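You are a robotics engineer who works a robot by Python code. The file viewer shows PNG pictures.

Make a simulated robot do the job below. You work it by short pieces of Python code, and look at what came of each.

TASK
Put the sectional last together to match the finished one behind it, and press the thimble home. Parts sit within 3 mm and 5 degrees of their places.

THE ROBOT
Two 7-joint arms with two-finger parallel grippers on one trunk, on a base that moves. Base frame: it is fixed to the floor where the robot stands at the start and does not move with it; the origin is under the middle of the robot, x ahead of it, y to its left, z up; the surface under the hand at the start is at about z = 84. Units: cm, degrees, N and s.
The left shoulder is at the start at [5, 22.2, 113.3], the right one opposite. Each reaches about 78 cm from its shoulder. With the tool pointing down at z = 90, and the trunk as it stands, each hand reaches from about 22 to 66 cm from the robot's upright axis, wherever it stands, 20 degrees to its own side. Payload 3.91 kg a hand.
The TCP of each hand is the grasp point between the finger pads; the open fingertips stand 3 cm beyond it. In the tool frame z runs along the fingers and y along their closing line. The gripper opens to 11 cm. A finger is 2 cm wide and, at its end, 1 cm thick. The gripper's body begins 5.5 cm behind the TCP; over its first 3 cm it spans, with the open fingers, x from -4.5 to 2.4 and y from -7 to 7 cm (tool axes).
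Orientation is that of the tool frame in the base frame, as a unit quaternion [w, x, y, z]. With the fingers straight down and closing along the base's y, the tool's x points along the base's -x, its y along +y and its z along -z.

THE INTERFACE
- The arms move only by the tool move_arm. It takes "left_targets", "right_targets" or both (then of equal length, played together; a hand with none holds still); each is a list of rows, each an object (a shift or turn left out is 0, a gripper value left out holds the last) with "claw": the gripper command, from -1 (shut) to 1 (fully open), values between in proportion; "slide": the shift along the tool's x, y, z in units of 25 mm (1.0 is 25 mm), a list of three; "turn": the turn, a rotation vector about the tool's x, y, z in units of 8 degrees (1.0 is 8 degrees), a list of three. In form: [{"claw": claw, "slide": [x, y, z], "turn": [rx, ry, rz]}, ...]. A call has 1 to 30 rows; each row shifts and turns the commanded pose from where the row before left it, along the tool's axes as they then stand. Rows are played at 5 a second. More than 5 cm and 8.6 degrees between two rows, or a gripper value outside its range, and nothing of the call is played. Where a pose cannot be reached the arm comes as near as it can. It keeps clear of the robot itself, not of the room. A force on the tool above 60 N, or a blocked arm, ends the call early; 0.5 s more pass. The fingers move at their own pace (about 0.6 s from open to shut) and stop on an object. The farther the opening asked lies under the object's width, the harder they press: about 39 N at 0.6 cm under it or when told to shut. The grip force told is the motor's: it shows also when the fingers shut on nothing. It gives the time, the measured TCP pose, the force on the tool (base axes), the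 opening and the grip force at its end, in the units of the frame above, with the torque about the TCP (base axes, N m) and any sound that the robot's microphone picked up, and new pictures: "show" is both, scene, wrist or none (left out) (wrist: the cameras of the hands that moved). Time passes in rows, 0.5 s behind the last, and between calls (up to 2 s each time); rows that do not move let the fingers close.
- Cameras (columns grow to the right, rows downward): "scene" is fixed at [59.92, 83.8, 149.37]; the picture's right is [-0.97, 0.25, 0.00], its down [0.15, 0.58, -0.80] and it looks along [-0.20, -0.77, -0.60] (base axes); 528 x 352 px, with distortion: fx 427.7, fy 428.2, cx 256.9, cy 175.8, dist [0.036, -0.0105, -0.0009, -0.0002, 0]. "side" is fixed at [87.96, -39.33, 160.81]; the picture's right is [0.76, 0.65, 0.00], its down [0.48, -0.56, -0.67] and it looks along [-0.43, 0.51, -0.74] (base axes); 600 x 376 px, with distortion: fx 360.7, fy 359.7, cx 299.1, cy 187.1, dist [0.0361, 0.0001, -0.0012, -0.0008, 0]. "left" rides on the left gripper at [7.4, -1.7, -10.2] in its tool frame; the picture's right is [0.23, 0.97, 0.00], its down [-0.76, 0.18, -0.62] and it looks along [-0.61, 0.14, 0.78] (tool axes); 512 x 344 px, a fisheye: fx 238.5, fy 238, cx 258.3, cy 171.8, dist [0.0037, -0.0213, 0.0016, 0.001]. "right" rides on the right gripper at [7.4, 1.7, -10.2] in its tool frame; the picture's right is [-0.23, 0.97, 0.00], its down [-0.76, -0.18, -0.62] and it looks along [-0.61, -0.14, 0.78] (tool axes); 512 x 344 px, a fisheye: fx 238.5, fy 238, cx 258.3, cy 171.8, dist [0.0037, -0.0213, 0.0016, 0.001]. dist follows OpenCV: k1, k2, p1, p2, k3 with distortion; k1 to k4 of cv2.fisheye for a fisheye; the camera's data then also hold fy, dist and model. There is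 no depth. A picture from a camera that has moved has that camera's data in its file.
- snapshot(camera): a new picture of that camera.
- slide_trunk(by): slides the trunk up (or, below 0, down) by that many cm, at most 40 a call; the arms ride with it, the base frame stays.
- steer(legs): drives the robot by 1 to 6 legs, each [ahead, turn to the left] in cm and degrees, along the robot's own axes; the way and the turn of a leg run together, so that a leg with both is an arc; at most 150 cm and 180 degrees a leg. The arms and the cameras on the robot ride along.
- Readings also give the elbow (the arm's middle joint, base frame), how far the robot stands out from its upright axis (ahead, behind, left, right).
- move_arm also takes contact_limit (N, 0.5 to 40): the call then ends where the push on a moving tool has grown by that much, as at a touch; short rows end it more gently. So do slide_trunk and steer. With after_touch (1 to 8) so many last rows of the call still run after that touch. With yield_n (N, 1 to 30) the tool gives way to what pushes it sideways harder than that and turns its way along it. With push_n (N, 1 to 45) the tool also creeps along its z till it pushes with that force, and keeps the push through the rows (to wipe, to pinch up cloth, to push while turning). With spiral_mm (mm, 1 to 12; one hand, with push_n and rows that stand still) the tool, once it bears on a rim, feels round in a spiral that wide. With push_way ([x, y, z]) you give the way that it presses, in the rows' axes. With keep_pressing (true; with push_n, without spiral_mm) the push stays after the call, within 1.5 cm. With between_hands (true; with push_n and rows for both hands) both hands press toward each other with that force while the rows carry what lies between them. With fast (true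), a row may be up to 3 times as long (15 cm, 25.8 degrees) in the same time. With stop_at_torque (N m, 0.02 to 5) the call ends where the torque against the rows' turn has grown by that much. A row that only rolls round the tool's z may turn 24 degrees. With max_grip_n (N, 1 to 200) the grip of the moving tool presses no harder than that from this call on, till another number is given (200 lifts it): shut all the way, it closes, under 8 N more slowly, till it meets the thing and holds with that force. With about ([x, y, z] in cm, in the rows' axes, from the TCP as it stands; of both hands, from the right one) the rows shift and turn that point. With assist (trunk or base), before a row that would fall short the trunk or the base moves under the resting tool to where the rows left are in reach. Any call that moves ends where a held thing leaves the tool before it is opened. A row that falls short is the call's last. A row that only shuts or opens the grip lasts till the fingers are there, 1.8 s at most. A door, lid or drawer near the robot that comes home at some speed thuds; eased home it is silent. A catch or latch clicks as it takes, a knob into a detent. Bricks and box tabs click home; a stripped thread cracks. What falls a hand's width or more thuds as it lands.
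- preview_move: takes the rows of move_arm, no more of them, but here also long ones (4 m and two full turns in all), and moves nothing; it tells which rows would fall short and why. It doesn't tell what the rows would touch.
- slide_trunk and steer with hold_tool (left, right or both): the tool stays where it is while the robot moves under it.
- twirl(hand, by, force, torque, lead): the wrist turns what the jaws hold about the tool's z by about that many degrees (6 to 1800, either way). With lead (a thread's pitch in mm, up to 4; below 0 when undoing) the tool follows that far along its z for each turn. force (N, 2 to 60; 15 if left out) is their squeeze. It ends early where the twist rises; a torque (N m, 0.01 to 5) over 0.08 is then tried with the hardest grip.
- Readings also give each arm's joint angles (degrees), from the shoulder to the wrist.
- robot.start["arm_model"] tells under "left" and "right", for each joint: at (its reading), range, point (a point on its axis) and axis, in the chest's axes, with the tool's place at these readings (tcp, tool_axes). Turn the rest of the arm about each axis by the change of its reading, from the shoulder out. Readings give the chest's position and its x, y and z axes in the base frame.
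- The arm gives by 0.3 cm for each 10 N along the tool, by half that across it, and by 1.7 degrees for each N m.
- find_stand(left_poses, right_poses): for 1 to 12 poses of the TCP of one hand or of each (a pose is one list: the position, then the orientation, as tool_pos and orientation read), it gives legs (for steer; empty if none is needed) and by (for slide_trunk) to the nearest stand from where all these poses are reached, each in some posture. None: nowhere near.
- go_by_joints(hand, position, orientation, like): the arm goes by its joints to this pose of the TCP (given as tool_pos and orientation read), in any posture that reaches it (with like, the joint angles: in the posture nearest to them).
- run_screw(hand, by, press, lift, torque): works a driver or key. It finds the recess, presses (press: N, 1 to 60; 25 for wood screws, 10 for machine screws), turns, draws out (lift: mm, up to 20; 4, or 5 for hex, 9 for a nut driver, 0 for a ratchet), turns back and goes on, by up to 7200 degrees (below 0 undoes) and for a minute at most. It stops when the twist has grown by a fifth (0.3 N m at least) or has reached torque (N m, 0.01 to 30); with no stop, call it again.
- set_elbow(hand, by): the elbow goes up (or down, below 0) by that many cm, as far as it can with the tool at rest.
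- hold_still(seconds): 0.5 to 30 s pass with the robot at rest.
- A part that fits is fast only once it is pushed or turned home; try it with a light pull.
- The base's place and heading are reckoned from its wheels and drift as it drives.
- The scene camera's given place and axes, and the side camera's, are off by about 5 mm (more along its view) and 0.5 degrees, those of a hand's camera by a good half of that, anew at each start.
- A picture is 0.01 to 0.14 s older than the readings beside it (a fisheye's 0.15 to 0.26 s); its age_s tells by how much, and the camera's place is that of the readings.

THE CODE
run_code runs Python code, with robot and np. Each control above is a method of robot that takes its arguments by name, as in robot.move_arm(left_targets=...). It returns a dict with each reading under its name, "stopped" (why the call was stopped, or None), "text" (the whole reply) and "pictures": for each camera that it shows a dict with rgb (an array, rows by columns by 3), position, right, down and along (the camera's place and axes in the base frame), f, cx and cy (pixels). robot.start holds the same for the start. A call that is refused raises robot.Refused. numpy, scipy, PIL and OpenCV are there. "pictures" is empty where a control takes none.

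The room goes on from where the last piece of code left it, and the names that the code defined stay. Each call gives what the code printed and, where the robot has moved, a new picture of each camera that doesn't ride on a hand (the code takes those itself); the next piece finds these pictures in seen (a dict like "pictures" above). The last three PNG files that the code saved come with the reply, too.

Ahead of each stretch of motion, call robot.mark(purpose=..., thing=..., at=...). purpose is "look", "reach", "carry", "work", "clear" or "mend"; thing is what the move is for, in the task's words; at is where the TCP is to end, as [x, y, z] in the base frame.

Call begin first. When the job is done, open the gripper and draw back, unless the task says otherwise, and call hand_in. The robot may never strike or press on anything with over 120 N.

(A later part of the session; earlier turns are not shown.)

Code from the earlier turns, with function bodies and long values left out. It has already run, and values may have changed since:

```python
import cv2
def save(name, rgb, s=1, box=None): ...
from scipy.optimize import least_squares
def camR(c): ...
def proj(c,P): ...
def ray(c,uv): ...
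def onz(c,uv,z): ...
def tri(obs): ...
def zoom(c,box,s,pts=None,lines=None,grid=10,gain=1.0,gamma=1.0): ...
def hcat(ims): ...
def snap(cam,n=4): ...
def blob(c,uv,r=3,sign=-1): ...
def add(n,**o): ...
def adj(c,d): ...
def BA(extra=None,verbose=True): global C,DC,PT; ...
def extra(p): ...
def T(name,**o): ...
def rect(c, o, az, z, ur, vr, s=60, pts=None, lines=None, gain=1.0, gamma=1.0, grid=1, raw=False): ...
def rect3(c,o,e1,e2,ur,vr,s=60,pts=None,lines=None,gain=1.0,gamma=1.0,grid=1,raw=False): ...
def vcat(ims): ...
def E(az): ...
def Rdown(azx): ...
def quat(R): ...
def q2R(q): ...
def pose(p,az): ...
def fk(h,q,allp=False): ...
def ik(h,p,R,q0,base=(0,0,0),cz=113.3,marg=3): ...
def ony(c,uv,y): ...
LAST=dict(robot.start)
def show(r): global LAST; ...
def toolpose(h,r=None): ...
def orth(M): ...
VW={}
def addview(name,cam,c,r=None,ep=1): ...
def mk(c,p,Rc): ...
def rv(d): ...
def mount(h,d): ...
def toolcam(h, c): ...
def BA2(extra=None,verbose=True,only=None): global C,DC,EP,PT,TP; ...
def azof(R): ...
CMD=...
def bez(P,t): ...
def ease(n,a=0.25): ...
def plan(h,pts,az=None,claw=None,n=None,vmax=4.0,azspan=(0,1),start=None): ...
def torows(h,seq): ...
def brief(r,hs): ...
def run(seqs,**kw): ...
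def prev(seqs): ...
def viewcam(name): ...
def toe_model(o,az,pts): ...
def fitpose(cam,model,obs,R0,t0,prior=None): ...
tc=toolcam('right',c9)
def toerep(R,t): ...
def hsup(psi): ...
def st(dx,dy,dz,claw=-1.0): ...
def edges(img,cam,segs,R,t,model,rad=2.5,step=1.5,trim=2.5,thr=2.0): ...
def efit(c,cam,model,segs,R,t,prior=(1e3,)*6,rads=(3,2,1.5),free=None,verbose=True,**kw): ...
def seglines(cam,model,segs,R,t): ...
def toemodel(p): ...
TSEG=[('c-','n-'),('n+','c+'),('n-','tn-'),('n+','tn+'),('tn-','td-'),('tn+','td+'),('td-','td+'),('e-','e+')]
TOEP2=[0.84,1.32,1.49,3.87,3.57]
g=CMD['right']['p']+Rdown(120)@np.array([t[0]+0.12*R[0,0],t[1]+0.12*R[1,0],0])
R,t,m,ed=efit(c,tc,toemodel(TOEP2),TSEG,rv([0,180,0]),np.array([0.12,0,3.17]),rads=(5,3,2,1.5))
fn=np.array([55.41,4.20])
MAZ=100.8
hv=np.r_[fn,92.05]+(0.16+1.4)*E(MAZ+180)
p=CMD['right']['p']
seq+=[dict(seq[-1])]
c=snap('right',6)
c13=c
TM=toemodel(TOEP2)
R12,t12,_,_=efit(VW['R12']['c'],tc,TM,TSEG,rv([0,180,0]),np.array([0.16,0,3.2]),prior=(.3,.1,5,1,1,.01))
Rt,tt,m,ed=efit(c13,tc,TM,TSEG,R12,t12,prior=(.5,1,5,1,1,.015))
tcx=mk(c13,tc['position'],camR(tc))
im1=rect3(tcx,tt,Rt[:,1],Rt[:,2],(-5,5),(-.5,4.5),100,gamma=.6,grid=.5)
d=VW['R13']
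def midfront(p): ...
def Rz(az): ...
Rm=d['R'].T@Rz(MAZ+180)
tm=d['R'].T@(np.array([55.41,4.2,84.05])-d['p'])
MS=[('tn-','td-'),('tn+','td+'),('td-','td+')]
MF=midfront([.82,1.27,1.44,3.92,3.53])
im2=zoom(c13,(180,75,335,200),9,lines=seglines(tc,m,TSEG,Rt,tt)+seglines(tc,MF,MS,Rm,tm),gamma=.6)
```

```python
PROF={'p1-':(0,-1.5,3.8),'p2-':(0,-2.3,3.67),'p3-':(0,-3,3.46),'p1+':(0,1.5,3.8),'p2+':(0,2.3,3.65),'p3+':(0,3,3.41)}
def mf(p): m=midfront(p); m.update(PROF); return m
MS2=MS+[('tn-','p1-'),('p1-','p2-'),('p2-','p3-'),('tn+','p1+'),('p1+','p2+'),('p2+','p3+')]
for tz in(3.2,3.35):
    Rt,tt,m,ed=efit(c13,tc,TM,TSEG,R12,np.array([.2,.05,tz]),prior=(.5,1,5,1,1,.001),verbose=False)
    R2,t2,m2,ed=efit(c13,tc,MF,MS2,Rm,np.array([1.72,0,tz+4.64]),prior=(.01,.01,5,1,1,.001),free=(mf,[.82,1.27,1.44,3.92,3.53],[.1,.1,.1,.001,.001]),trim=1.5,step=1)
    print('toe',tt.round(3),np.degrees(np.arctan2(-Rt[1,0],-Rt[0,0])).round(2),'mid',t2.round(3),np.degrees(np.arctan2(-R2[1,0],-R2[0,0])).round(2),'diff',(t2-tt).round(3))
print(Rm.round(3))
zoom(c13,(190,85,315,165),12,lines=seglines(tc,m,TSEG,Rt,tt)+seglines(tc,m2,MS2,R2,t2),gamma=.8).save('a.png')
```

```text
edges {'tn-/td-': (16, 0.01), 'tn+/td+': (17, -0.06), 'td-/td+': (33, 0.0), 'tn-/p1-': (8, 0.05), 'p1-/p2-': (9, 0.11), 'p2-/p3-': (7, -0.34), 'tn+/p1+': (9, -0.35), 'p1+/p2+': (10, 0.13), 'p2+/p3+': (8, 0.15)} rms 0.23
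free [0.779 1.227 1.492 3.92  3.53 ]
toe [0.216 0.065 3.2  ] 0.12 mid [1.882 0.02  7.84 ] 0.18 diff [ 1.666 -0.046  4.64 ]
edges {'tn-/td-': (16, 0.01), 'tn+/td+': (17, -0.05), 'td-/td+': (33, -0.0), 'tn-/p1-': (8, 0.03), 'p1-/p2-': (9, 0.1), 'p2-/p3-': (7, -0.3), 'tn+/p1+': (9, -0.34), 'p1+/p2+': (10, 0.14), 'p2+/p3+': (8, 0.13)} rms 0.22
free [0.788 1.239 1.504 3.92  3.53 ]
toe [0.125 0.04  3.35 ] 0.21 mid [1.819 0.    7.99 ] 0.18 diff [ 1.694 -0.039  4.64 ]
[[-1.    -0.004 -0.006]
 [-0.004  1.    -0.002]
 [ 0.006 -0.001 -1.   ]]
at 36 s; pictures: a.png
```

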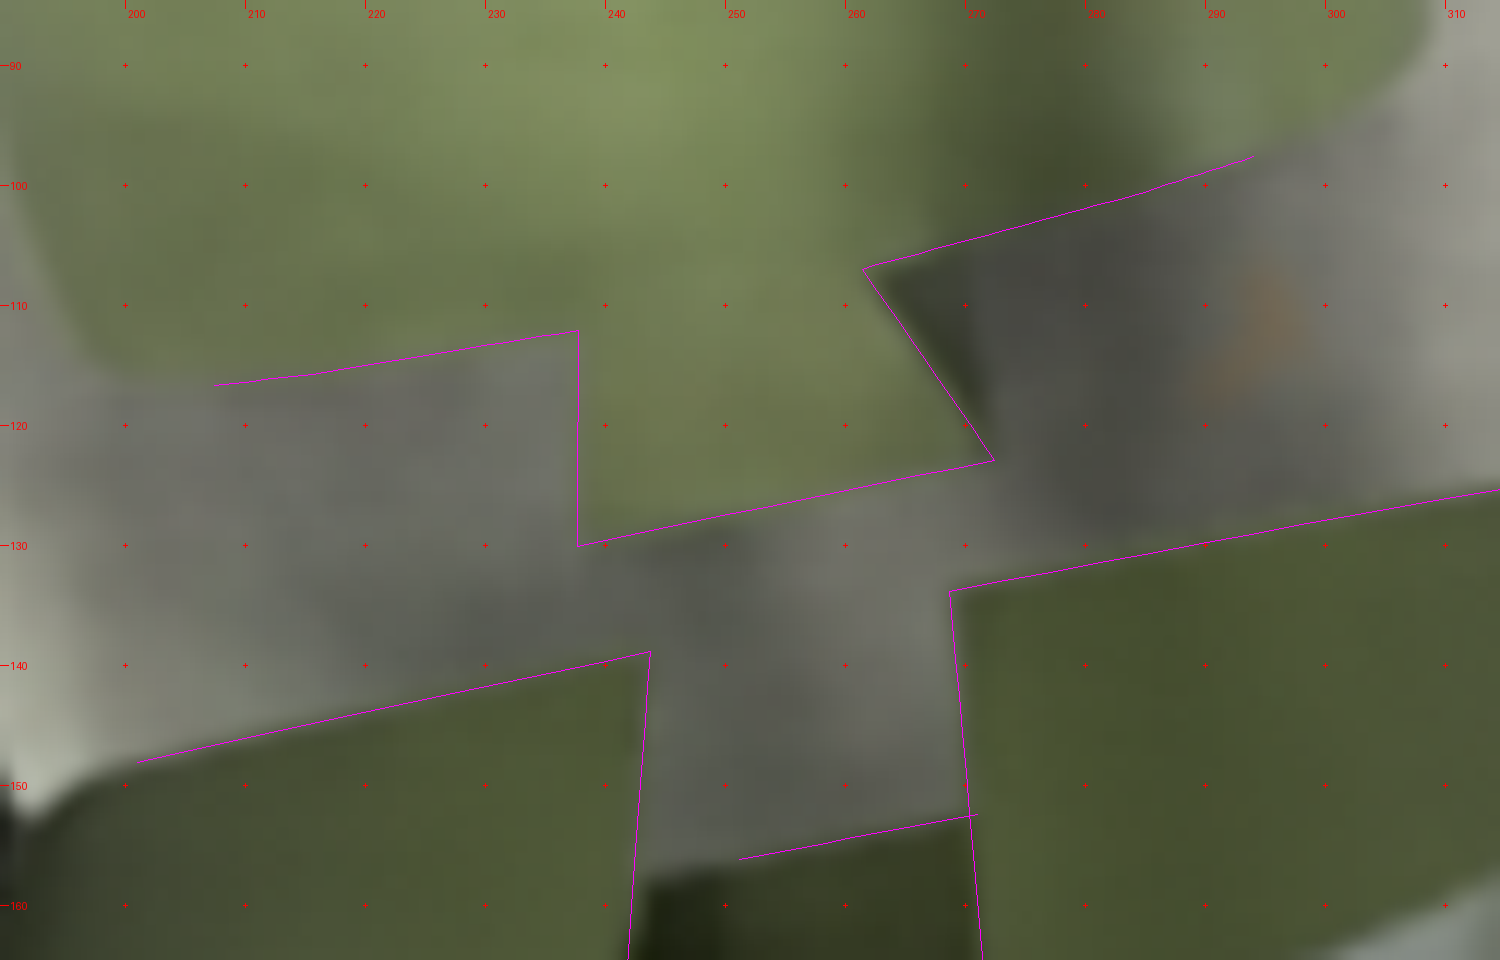

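```python
def rel(h,dx,dy,dz,daz=0,**kw):
    c=CMD[h]; return plan(h,[c['p']+Rdown(c['az'])@np.array([dx,dy,dz])],az=c['az']+daz,**kw)
seq=rel('right',1.585,-0.04,0.5,n=4); seq+=[dict(seq[-1])]*2
r=run({'right':seq})
c=snap('right',6); addview('R14','right',c); c14=c
Rt,tt,m,ed=efit(c,tc,TM,[s for s in TSEG if s not in[('c-','n-'),('n+','c+')]],R12,np.array([.17,.05,3.28]),prior=(.5,1,5,1,1,.001)); print(tt)
MF=mf([.785,1.233,1.5,3.92,3.53])
t2p=np.array([1.85-1.585,0.05,3.28+4.14])
hcat([zoom(c,(185,105,335,170),10,lines=seglines(tc,m,TSEG,Rt,tt)+seglines(tc,MF,MS2,R2,t2p),gamma=.6)]).save('a.png')
zoom(c,(185,105,335,170),10,gamma=.6,grid=0).save('b.png')
```

```text
time: 37.6
right_tool_pos: [55.22, 4.34, 91.42]
right_orientation: [0.003, 0.636, 0.772, -0.002]
right_ft_force: [0.5, 0.4, -1.2]
right_mean force: [-0.03, -0.07, -1.14]
right_torque: [0.0, -0.02, 0.0]
right_gripper_width: 8.94
right_finger_force: 39.2
right_joint angles: [88.7, 23.9, -94.5, 109.9, -92.8, 86.0, -4.6]
right_elbow: [56.71, -24.34, 112.91]
right joints allow a turn about the tool's z of: [180.0, -160.0]
trunk travel left (down, up): [-37.9, 10.3]
chest position: [18.32, 1.76, 113.42]
stopped: None
right cmd [55.37  4.22 91.55] 100.8 read-cmd [-0.15  0.12 -0.13] rot [-0.4  -0.12  0.23]
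edges {'n-/tn-': (18, 0.38), 'n+/tn+': (23, -0.08), 'tn-/td-': (8, 0.18), 'tn+/td+': (10, -0.34), 'td-/td+': (27, 0.19), 'e-/e+': (10, -0.06)} rms 0.41
[0.21013077 0.05501714 3.28008102]
at 38 s; pictures: scene, side, a.png, b.png
```

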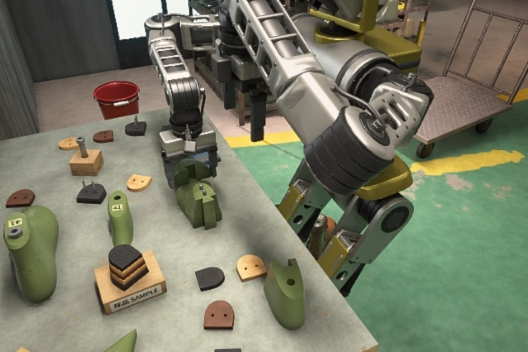

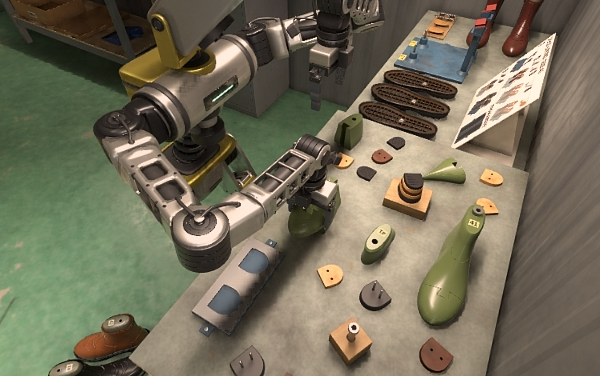

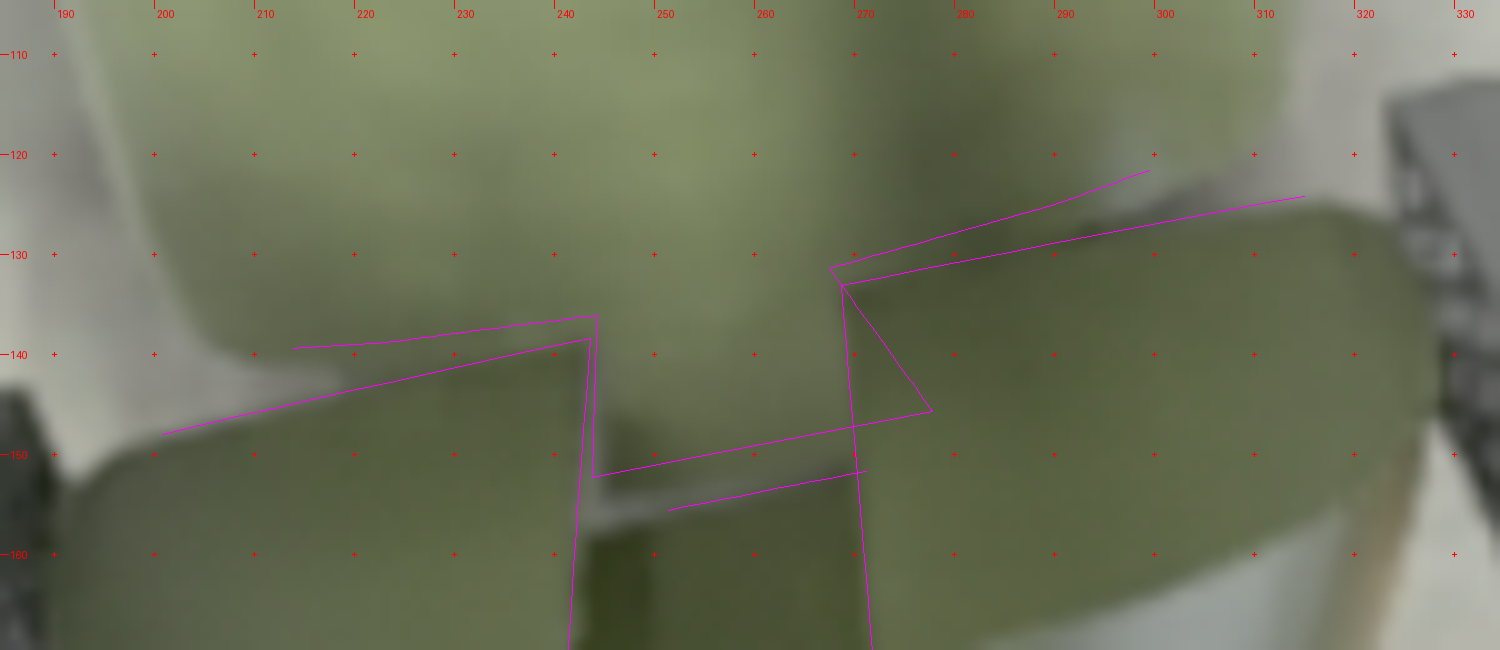

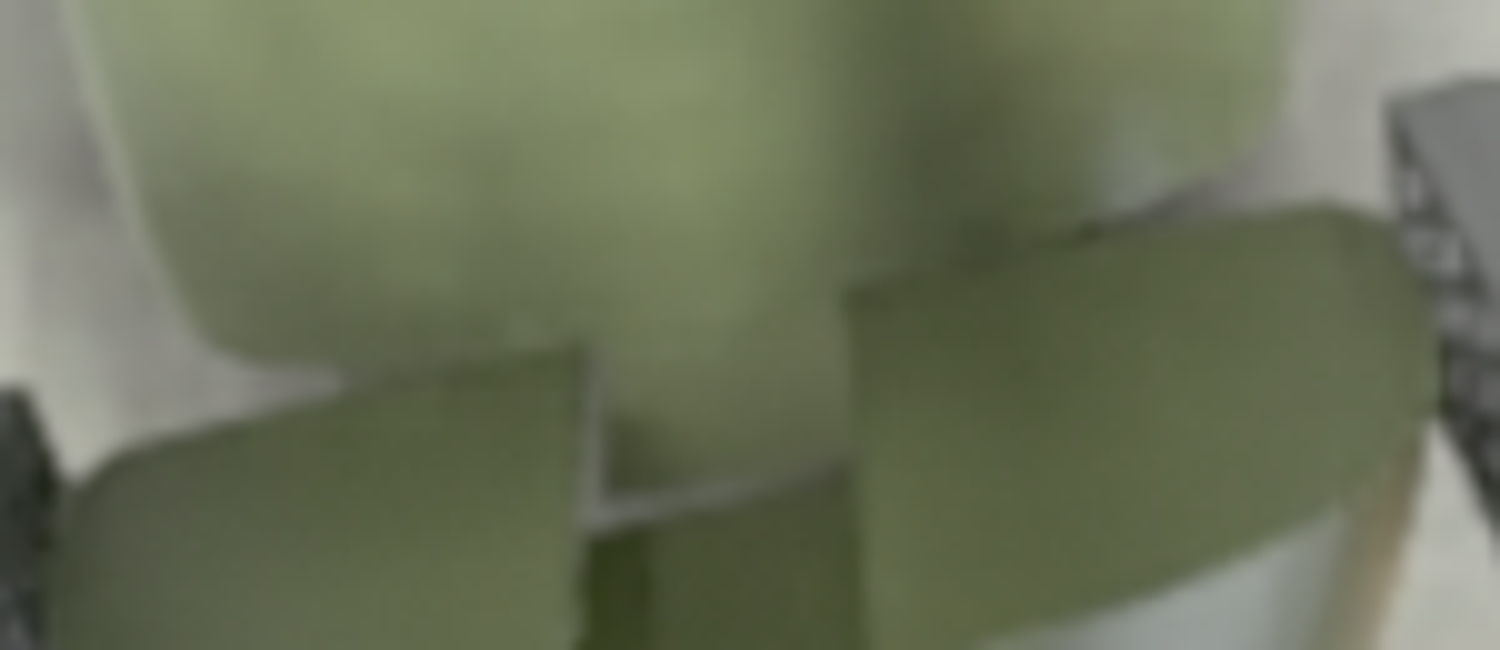

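```python
def track(ca,cb,uv,guess,r=7,sr=5):
    A=np.asarray(ca['rgb'],np.float32);B=np.asarray(cb['rgb'],np.float32)
    a=cv2.getRectSubPix(A,(2*r+1,2*r+1),tuple(map(float,uv))); b=cv2.getRectSubPix(B,(2*(r+sr)+1,)*2,tuple(map(float,guess)))
    a=cv2.resize(a,None,fx=8,fy=8,interpolation=cv2.INTER_CUBIC);b=cv2.resize(b,None,fx=8,fy=8,interpolation=cv2.INTER_CUBIC)
    m=cv2.matchTemplate(b,a,cv2.TM_CCOEFF_NORMED); j,i=np.unravel_index(m.argmax(),m.shape)
    return np.array(guess)+np.array([i/8-sr,j/8-sr]),m.max()
va,vb=viewcam('R13'),viewcam('R14')
L=[((108,73),84.05),((330,61),84.05),((406,113),84.05),((473.5,83.5),89.6),((451.5,119.5),85.9),((478,142),85.9),((452.5,262.5),93.05),((460,218),87.8),((430,196),84.05),((395,140),84.5)]
Pw=[];uvb=[]
for uv,z in L:
    P=onz(va,np.array(uv,float),z); gq=proj(vb,P)[0]; u2,sc=track(c13,c14,uv,gq); print(uv,(u2-gq).round(2),round(sc,2))
    if sc>.9: Pw.append(P);uvb.append(u2)
def f(x):
    cc=mk(vb,vb['position']+x[:3],camR(vb)@rv(x[3:]).T); return np.r_[(proj(cc,Pw)-np.array(uvb)).ravel()/.25,x/[.15,.15,.1,.1,.1,.1]]
s=least_squares(f,np.zeros(6),loss='soft_l1'); print(s.x.round(3),(s.fun*.25).round(1))
print('tool shift',(Rdown(100.8).T@(VW['R14']['p']+s.x[:3]+np.cross(np.radians(s.x[3:]),VW['R14']['p']-vb['position'])-VW['R13']['p'])).round(3))
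MF2=dict(MF); MF2['q+']=(1.5,.6,3.53); MF2['p4-']=(0,-3.5,3.2);MF2['p4+']=(0,3.5,3.1); MF2['q-']=(.3,-.875,3.84)
R3_,t3,m3,ed=efit(c14,tc,MF2,[('q-','td-'),('td-','q+'),('p3-','p4-'),('p3+','p4+')],R2,t2p-[.17,0,0],prior=(.01,.01,.3,1,1,.001),trim=1,step=.7,rads=(1.2,1.2)); print(t3)
zoom(c14,(195,115,320,165),12,lines=seglines(tc,m,TSEG,R12,np.array([.17,.05,3.28]))+seglines(tc,MF2,MS2+[('p3-','p4-'),('p3+','p4+')],R3_,t3),gamma=.6).save('a.png')
```

```text
(108, 73) [2.12 2.62] 0.99
(330, 61) [0.25 3.  ] 0.96
(406, 113) [0.38 2.5 ] 0.98
(473.5, 83.5) [0.12 3.25] 0.97
(451.5, 119.5) [0.   1.12] 0.92
(478, 142) [0.   1.12] 0.99
(452.5, 262.5) [0.25 0.88] 0.75
(460, 218) [0.   1.25] 0.99
(430, 196) [0.62 1.38] 0.99
(395, 140) [1.  2.5] 0.99
[-0.076  0.245  0.011  0.069  0.095 -0.094] [-0.2  0.   0.8  0.1  0.1 -0.2 -0.1 -0.2  0.2  1.1  0.   0.6  0.  -0.1
 -0.4 -0.1 -0.6 -0.4 -0.1  0.4  0.   0.2  0.2 -0.2]
tool shift [ 1.804 -0.025  0.488]
edges {'q-/td-': (13, -0.04), 'td-/q+': (24, -0.13), 'p3-/p4-': (6, -0.31), 'p3+/p4+': (8, 0.08)} rms 0.23
[0.04611753 0.06556391 7.41999533]
at 38 s; pictures: a.png
```

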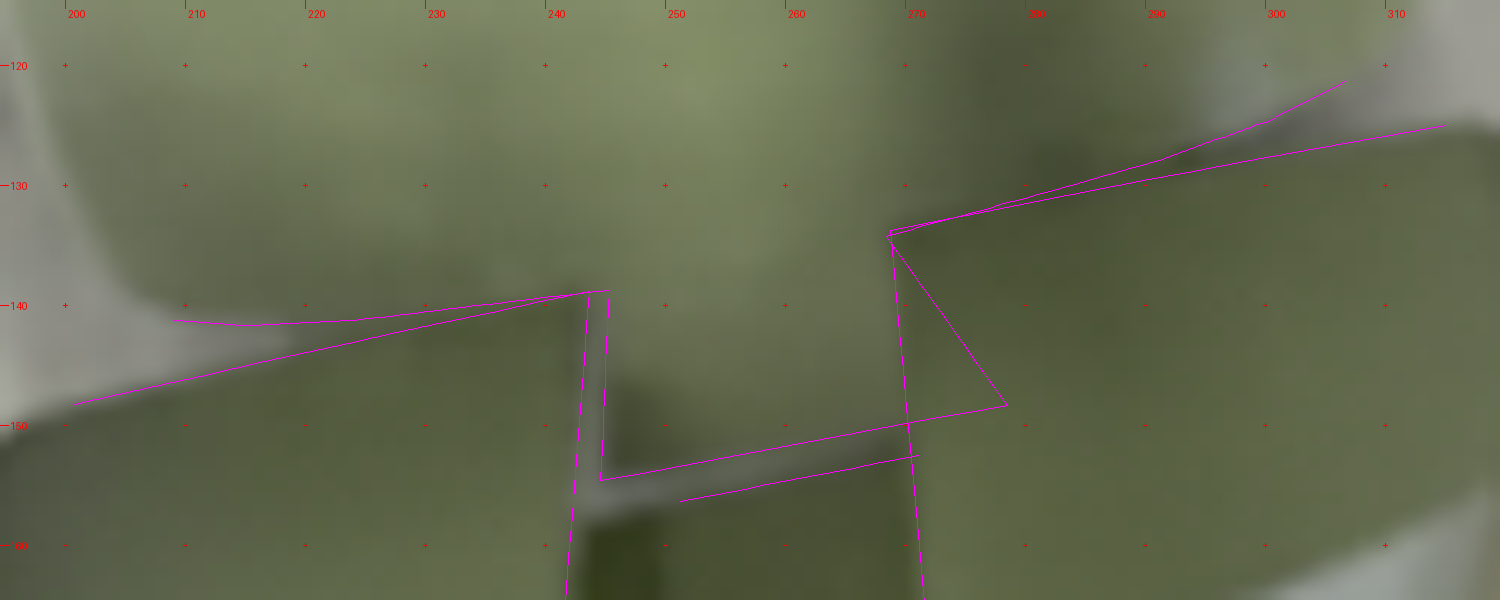

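```python
def settle(h,s=0.5,n=6):
    r=robot.hold_still(seconds=s)
    for k,v in r.items():
        if k not in('pictures','text'): LAST[k]=v
    print('t',r['time'],r[h+'_tool_pos'],r[h+'_orientation'],'F',r.get(h+'_mean force'),'w',r[h+'_gripper_width'],r[h+'_finger_force'])
    return snap(h,n)
c=settle('right'); addview('R15','right',c)
for uv in[(110,86),(333,76),(407,126),(474,103)]: print(track(c14,c,uv,uv)[0]-uv)
R3_,t3,m3,ed=efit(c,tc,MF2,[('q-','td-'),('td-','q+'),('p3-','p4-'),('p3+','p4+')],R2,t3,prior=(.01,.01,.3,1,1,.001),trim=1,step=.7,rads=(1.2,1.2)); print(t3)
zoom(c,(195,115,320,165),12,lines=seglines(tc,m,TSEG,R12,np.array([.17,.05,3.28]))+seglines(tc,MF2,MS2+[('p3-','p4-'),('p3+','p4+')],R3_,t3),gamma=.6).save('a.png')
```

```text
t 38.1 [55.23, 4.34, 91.39] [0.003, 0.636, 0.772, -0.002] F [0.14, 0.39, -1.49] w 8.94 39.0
[-0.25  0.25]
[0.25  0.375]
[0.25 0.25]
[0.375 0.25 ]
edges {'q-/td-': (11, -0.02), 'td-/q+': (12, 0.01), 'p3-/p4-': (6, -0.06), 'p3+/p4+': (8, -0.06)} rms 0.1
[0.02260092 0.05985148 7.41999444]
at 38 s; pictures: scene, side, a.png
```

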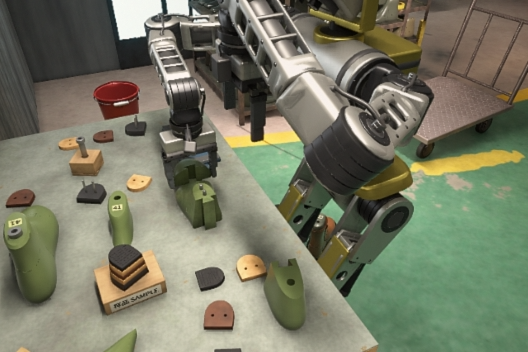

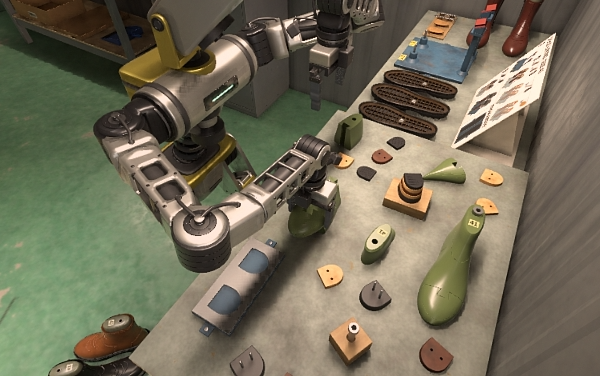

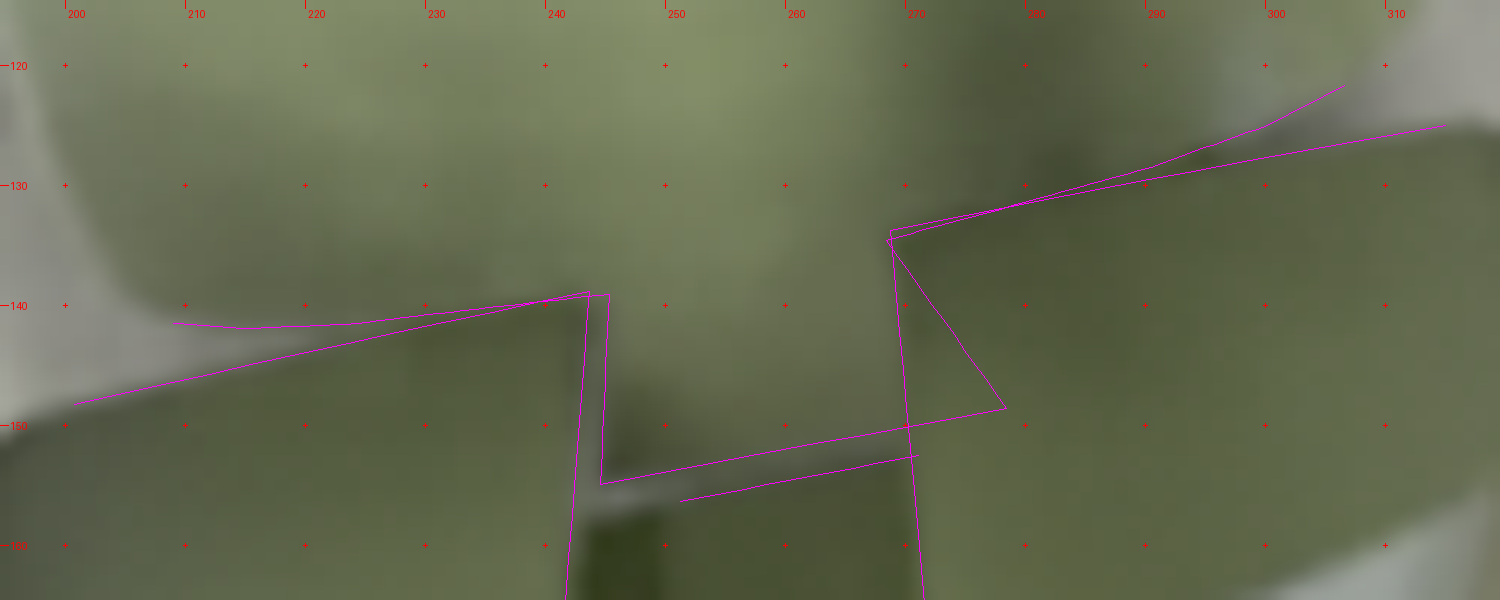

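```python
s1=rel('right',-0.23,0.0,0.0,n=1); s1+=[dict(s1[-1])]
b=s1[-1]
seq=s1+[dict(b,p=b['p']-[0,0,dz]) for dz in(.15,.3,.45,.6,.8,1.1,1.4,1.7,2.0,2.25)]
seq+=[dict(seq[-1])]*2
r=run({'right':seq},contact_limit=4)
c=snap('right',3); save('a.png',c['rgb'],3)
```

```text
time: 41.1
right_tool_pos: [55.29, 4.16, 89.07]
right_orientation: [0.003, 0.636, 0.772, -0.002]
right_ft_force: [0.6, -0.4, -1.4]
right_mean force: [0.21, 0.04, -1.63]
right_torque: [0.08, 0.0, 0.0]
right_gripper_width: 8.94
right_finger_force: 39.0
right_joint angles: [86.4, 24.2, -96.4, 109.7, -95.8, 84.0, -4.8]
right_elbow: [56.3, -24.2, 111.65]
right joints allow a turn about the tool's z of: [180.0, -160.0]
trunk travel left (down, up): [-37.9, 10.3]
chest position: [18.33, 1.76, 113.42]
stopped: None
right cmd [55.41  3.99 89.3 ] 100.8 read-cmd [-0.12  0.17 -0.23] rot [-0.4  -0.12  0.23]
at 41 s; pictures: scene, side, a.png
```

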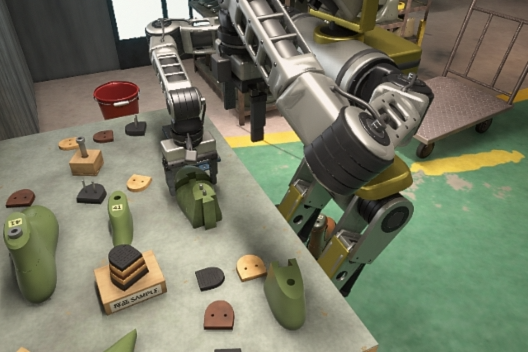

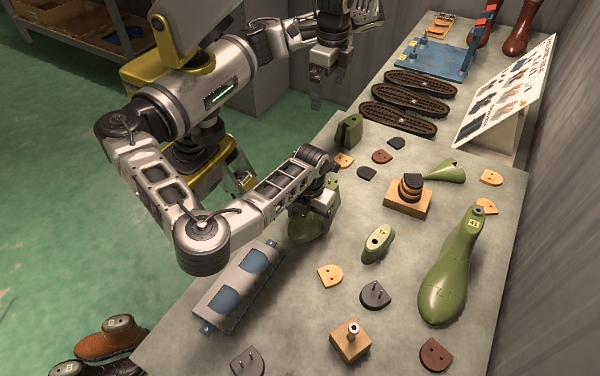

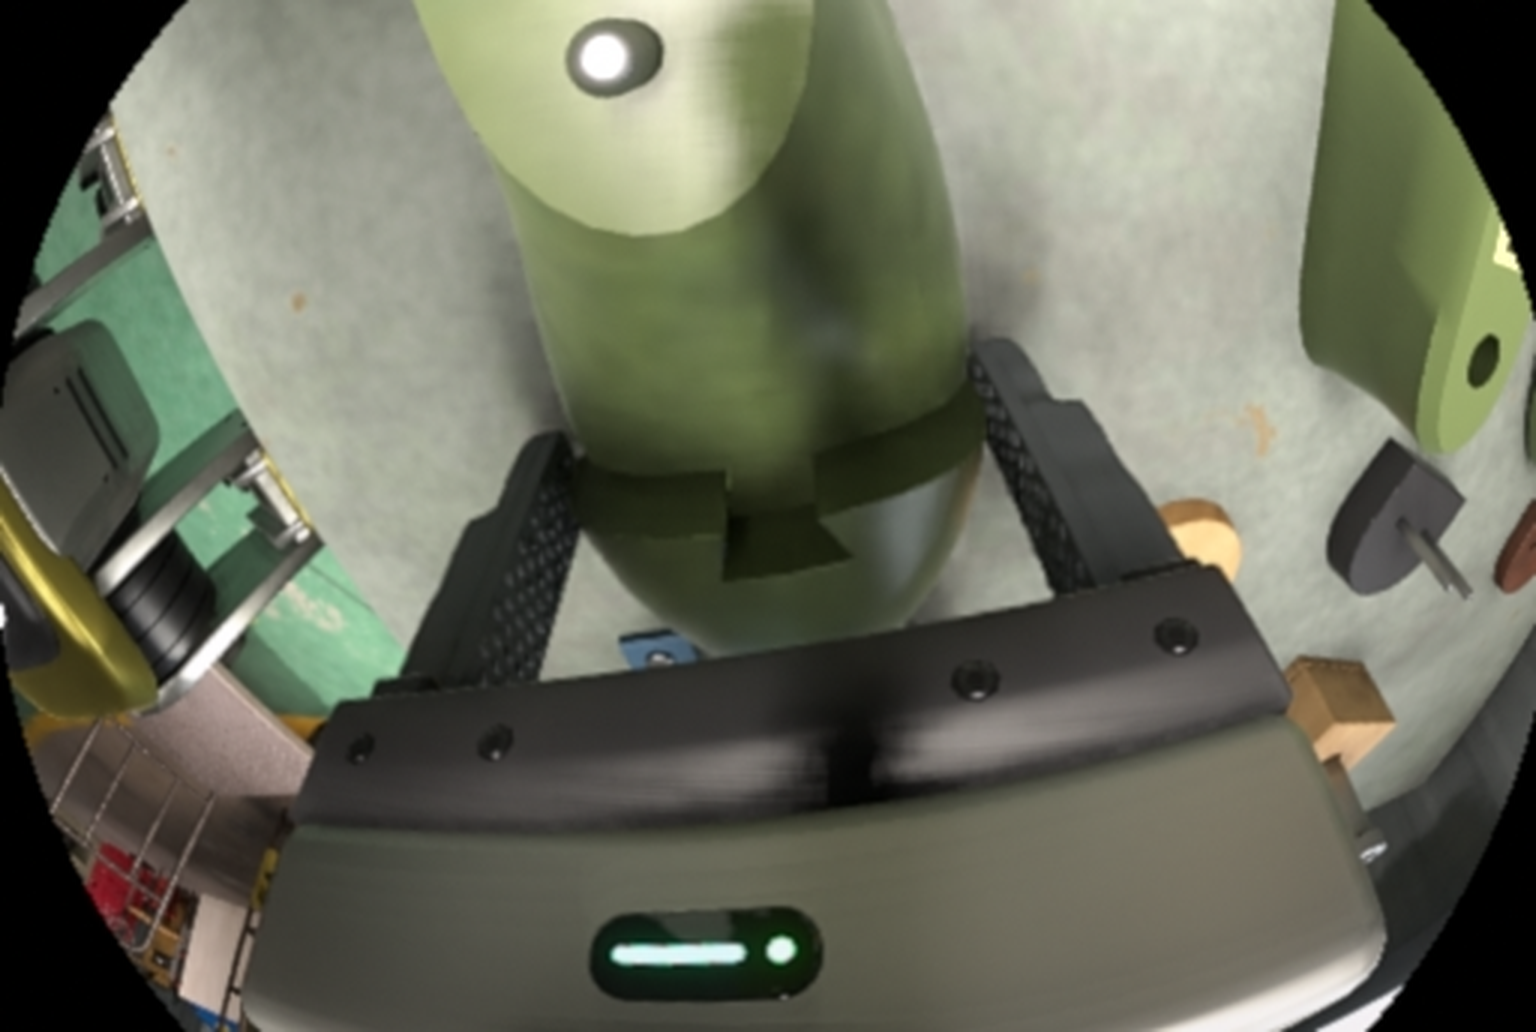

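```python
b=CMD['right']
seq=[dict(b,p=b['p']-[0,0,dz]) for dz in np.arange(.24,1.93,.24)]
r=run({'right':seq},contact_limit=3)
c=snap('right',3); save('a.png',c['rgb'],3)
```

```text
time: 42.4
right_tool_pos: [55.35, 4.16, 88.75]
right_orientation: [0.002, 0.637, 0.771, -0.003]
right_ft_force: [-0.1, 0.0, -2.0]
right_torque: [0.03, 0.0, -0.04]
right_gripper_width: 8.94
right_finger_force: 39.0
right_joint angles: [86.0, 24.0, -96.6, 109.3, -96.2, 83.8, -4.8]
right_elbow: [56.61, -24.36, 111.25]
right joints allow a turn about the tool's z of: [180.0, -160.0]
trunk travel left (down, up): [-37.7, 10.6]
chest position: [18.32, 1.76, 113.42]
stopped in row 4 (right hand): the force on the tool changed by as much as was asked; the commanded pose now lies on the row's line, as far along as the tool got
stopped: stopped in row 4 (right hand): the force on the tool changed by as much as was asked; the commanded pose now lies on the row's line, as far along as the tool got
right cmd [55.41  3.99 87.38] 100.8 read-cmd [-0.06  0.17  1.37] rot [-0.41  0.04  0.07]
at 42 s; pictures: scene, side, a.png
```

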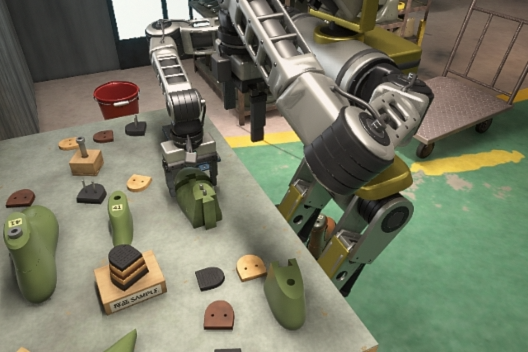

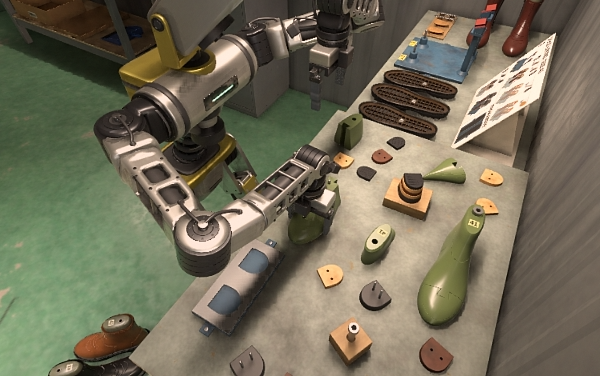

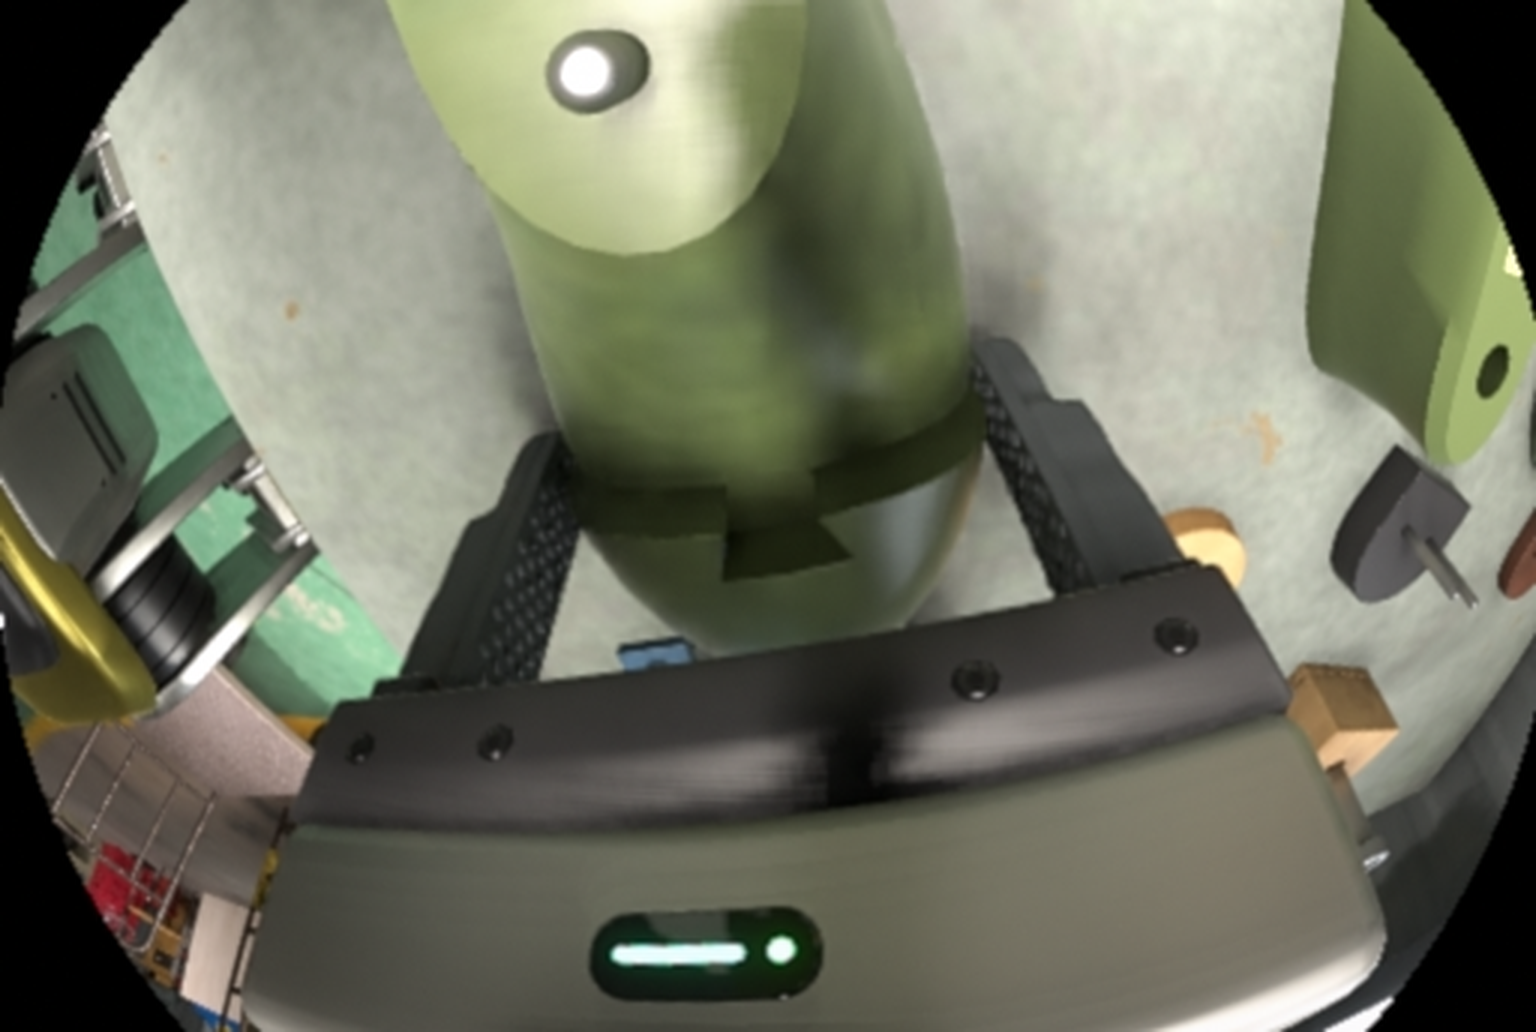

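```python
CMD['right']['p']=np.array([55.41,3.99,88.92])
robot.mark(purpose='clear',thing='round toe of the last',at=[55.41,3.99,88.92])
b=CMD['right']
r=run({'right':[dict(b,claw=0.95)]+[dict(b,claw=0.95)]*3})
c=snap('right',4); addview('R16','right',c); save('a.png',c['rgb'],3)
```

```text
time: 43.5
right_tool_pos: [55.35, 4.16, 88.74]
right_orientation: [0.002, 0.637, 0.771, -0.003]
right_ft_force: [-0.7, -0.6, -0.2]
right_mean force: [0.18, 0.01, -0.42]
right_torque: [-0.03, 0.04, 0.01]
right_gripper_width: 10.76
right_finger_force: 0.0
right_joint angles: [85.9, 24.0, -96.6, 109.3, -96.2, 83.8, -4.8]
right_elbow: [56.61, -24.36, 111.25]
right joints allow a turn about the tool's z of: [180.0, -160.0]
trunk travel left (down, up): [-37.7, 10.6]
chest position: [18.32, 1.76, 113.42]
stopped: None
right cmd [55.41  3.99 88.92] 100.8 read-cmd [-0.06  0.17 -0.18] rot [-0.41  0.04  0.07]
at 44 s; pictures: scene, side, a.png
```

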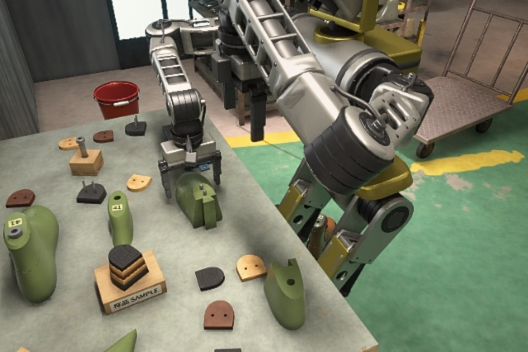

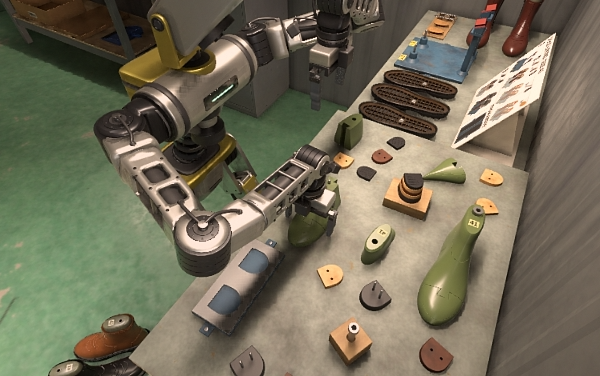

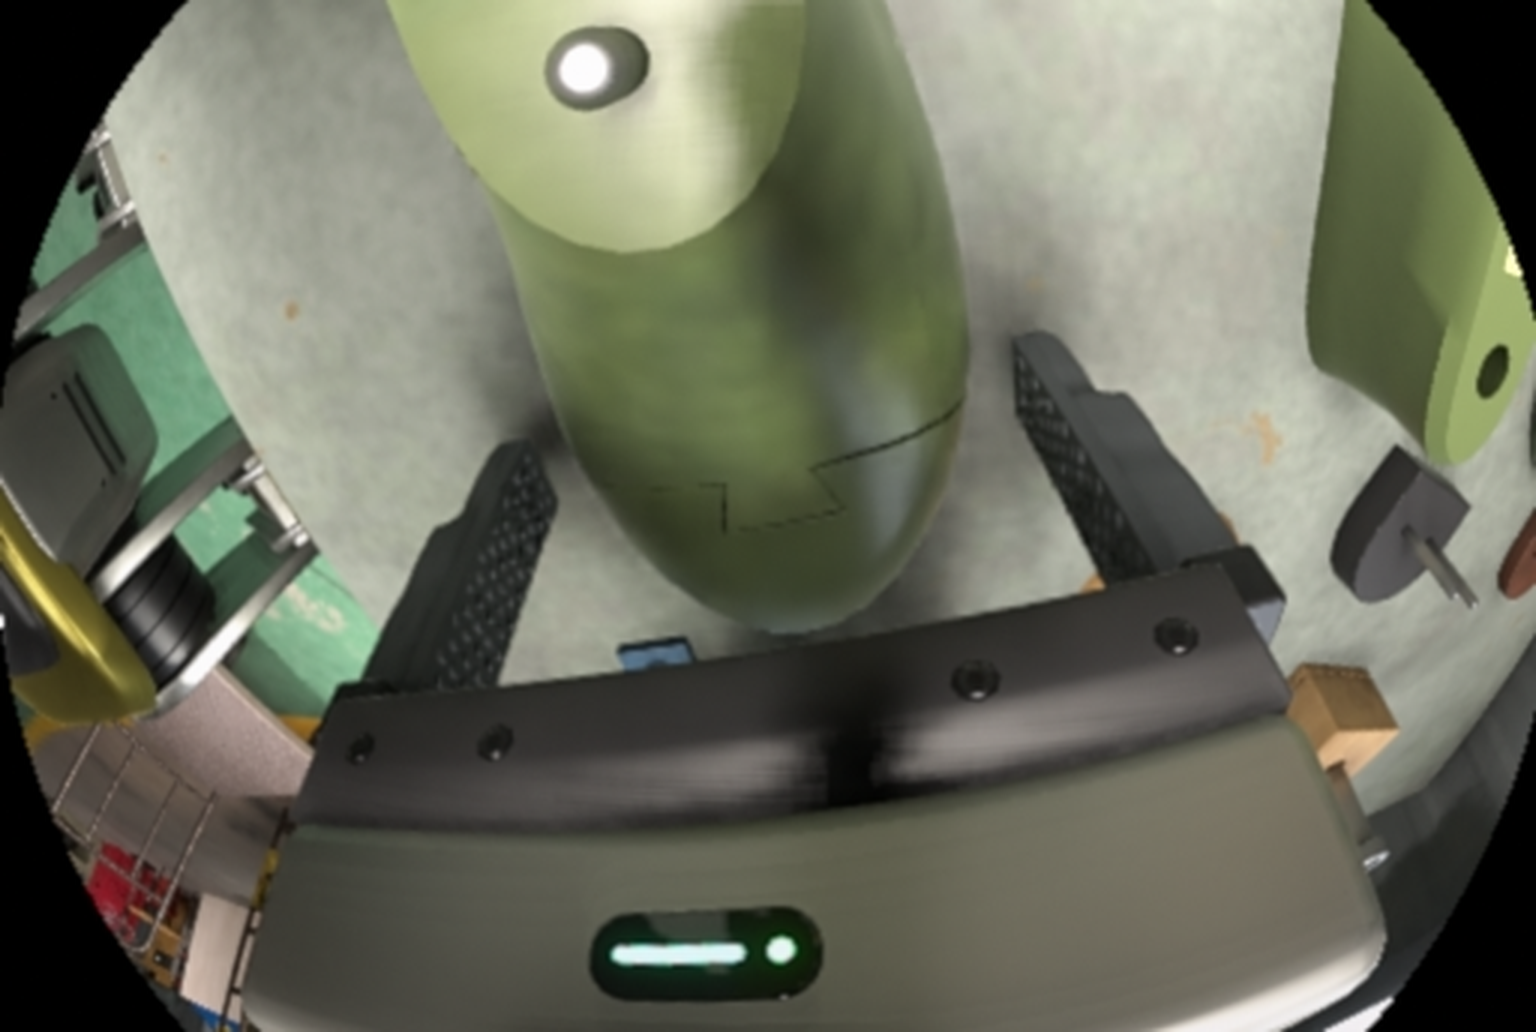

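```python
p=CMD['right']['p']; th=PT['thimble']; print(th)
seq=plan('right',[p+[0,0,12],(66,-6,102),(th[0],th[1],99.5)],az=110,vmax=4.0,azspan=(.3,1))
for i,s in enumerate(seq):
    f=np.clip((i/(len(seq)-1)-.4)/.5,0,1); s['claw']=0.95+(-0.15-0.95)*f
print([s['p'].round(1).tolist() for s in seq]); prev({'right':seq})
robot.mark(purpose='clear',thing='round toe of the last',at=[float(v) for v in seq[-1]['p']])
r=run({'right':seq})
```

```text
[ 79.94797312 -12.7966559   93.07090418]
[[55.5, 3.9, 90.2], [55.9, 3.5, 92.9], [57.5, 2.1, 96.3], [60.0, 0.0, 98.5], [63.0, -2.3, 99.8], [66.2, -4.6, 100.4], [69.5, -6.8, 100.6], [72.9, -9.0, 100.5], [76.3, -10.9, 100.1], [78.8, -12.2, 99.7], [79.9, -12.8, 99.5]]
every row is in reach
time: 46.4
right_tool_pos: [79.89, -12.65, 99.35]
right_orientation: [0.001, 0.575, 0.818, -0.001]
right_ft_force: [-0.6, -0.8, -0.6]
right_torque: [-0.01, 0.02, 0.0]
right_gripper_width: 4.68
right_finger_force: 0.1
right_joint angles: [94.5, 31.1, -88.3, 57.1, -89.1, 95.5, -73.5]
right_elbow: [55.72, -28.02, 115.47]
right joints allow a turn about the tool's z of: [240.0, -90.0]
trunk travel left (down, up): [-37.7, 10.6]
chest position: [18.32, 1.76, 113.42]
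stopped: None
right cmd [ 79.95 -12.8   99.5 ] 110.0 read-cmd [-0.06  0.15 -0.15] rot [-0.16 -0.03 -0.21]
at 46 s; pictures: scene, side
```

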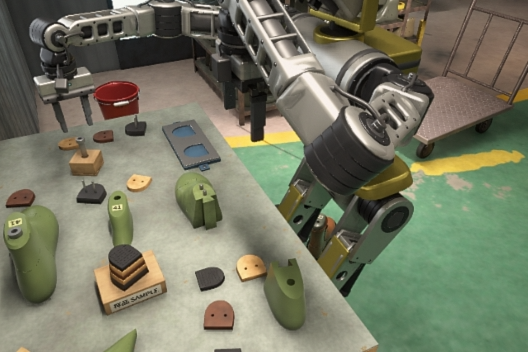

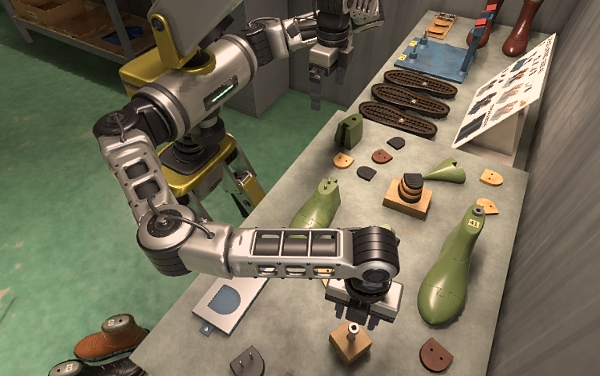

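```python
c=snap('left',6); addview('L6','left',c)
print(VW['L6']['p'],CMD['left'])
hf=(PT['h_f+']+PT['h_f-'])/2; HAZ=87.2
g=np.r_[(hf+3.0*E(HAZ))[:2],95.5]; print(hf,g)
seq=plan('left',[(44,37,110),np.r_[g[:2],103],g],az=HAZ+180,claw=0.7,vmax=4.0,azspan=(0,.9)); print(len(seq)); prev({'left':seq})
robot.mark(purpose='reach',thing='heel of the last',at=[float(g[0]),float(g[1]),87.5])
r=run({'left':seq})
c=settle('left'); addview('L7','left',c); save('a.png',c['rgb'],3); save('b.png',VW['L6']['c']['rgb'],3)
```

```text
[ 46.68051954  20.65150545 114.73801515] {'p': array([ 46.65058118,  20.64153257, 114.73307095]), 'az': np.float64(190.26012578250052), 'claw': 1.0}
[43.07562248 35.16563198 91.72812483] [43.22217179 38.1620504  95.5       ]
13
every row is in reach
time: 49.3
left_tool_pos: [42.99, 38.29, 95.38]
left_orientation: [-0.002, -0.691, 0.723, 0.0]
left_ft_force: [0.2, 0.4, 0.7]
left_torque: [0.0, -0.01, -0.01]
left_gripper_width: 9.32
left_finger_force: 0.1
left_joint angles: [95.7, 83.9, -93.7, 131.7, -88.0, 91.0, -54.9]
left_elbow: [19.26, 54.16, 113.86]
left joints allow a turn about the tool's z of: [110.0, -220.0]
trunk travel left (down, up): [-37.7, 10.6]
chest position: [18.24, 1.71, 113.4]
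stopped: None
left cmd [43.22 38.16 95.5 ] 267.2 read-cmd [-0.23  0.13 -0.12] rot [-0.16  0.17  0.21]
t 49.8 [42.98, 38.29, 95.37] [-0.002, -0.691, 0.723, 0.0] F [-0.07, -0.39, -0.11] w 9.32 0.1
at 50 s; pictures: scene, side, a.png, b.png
```

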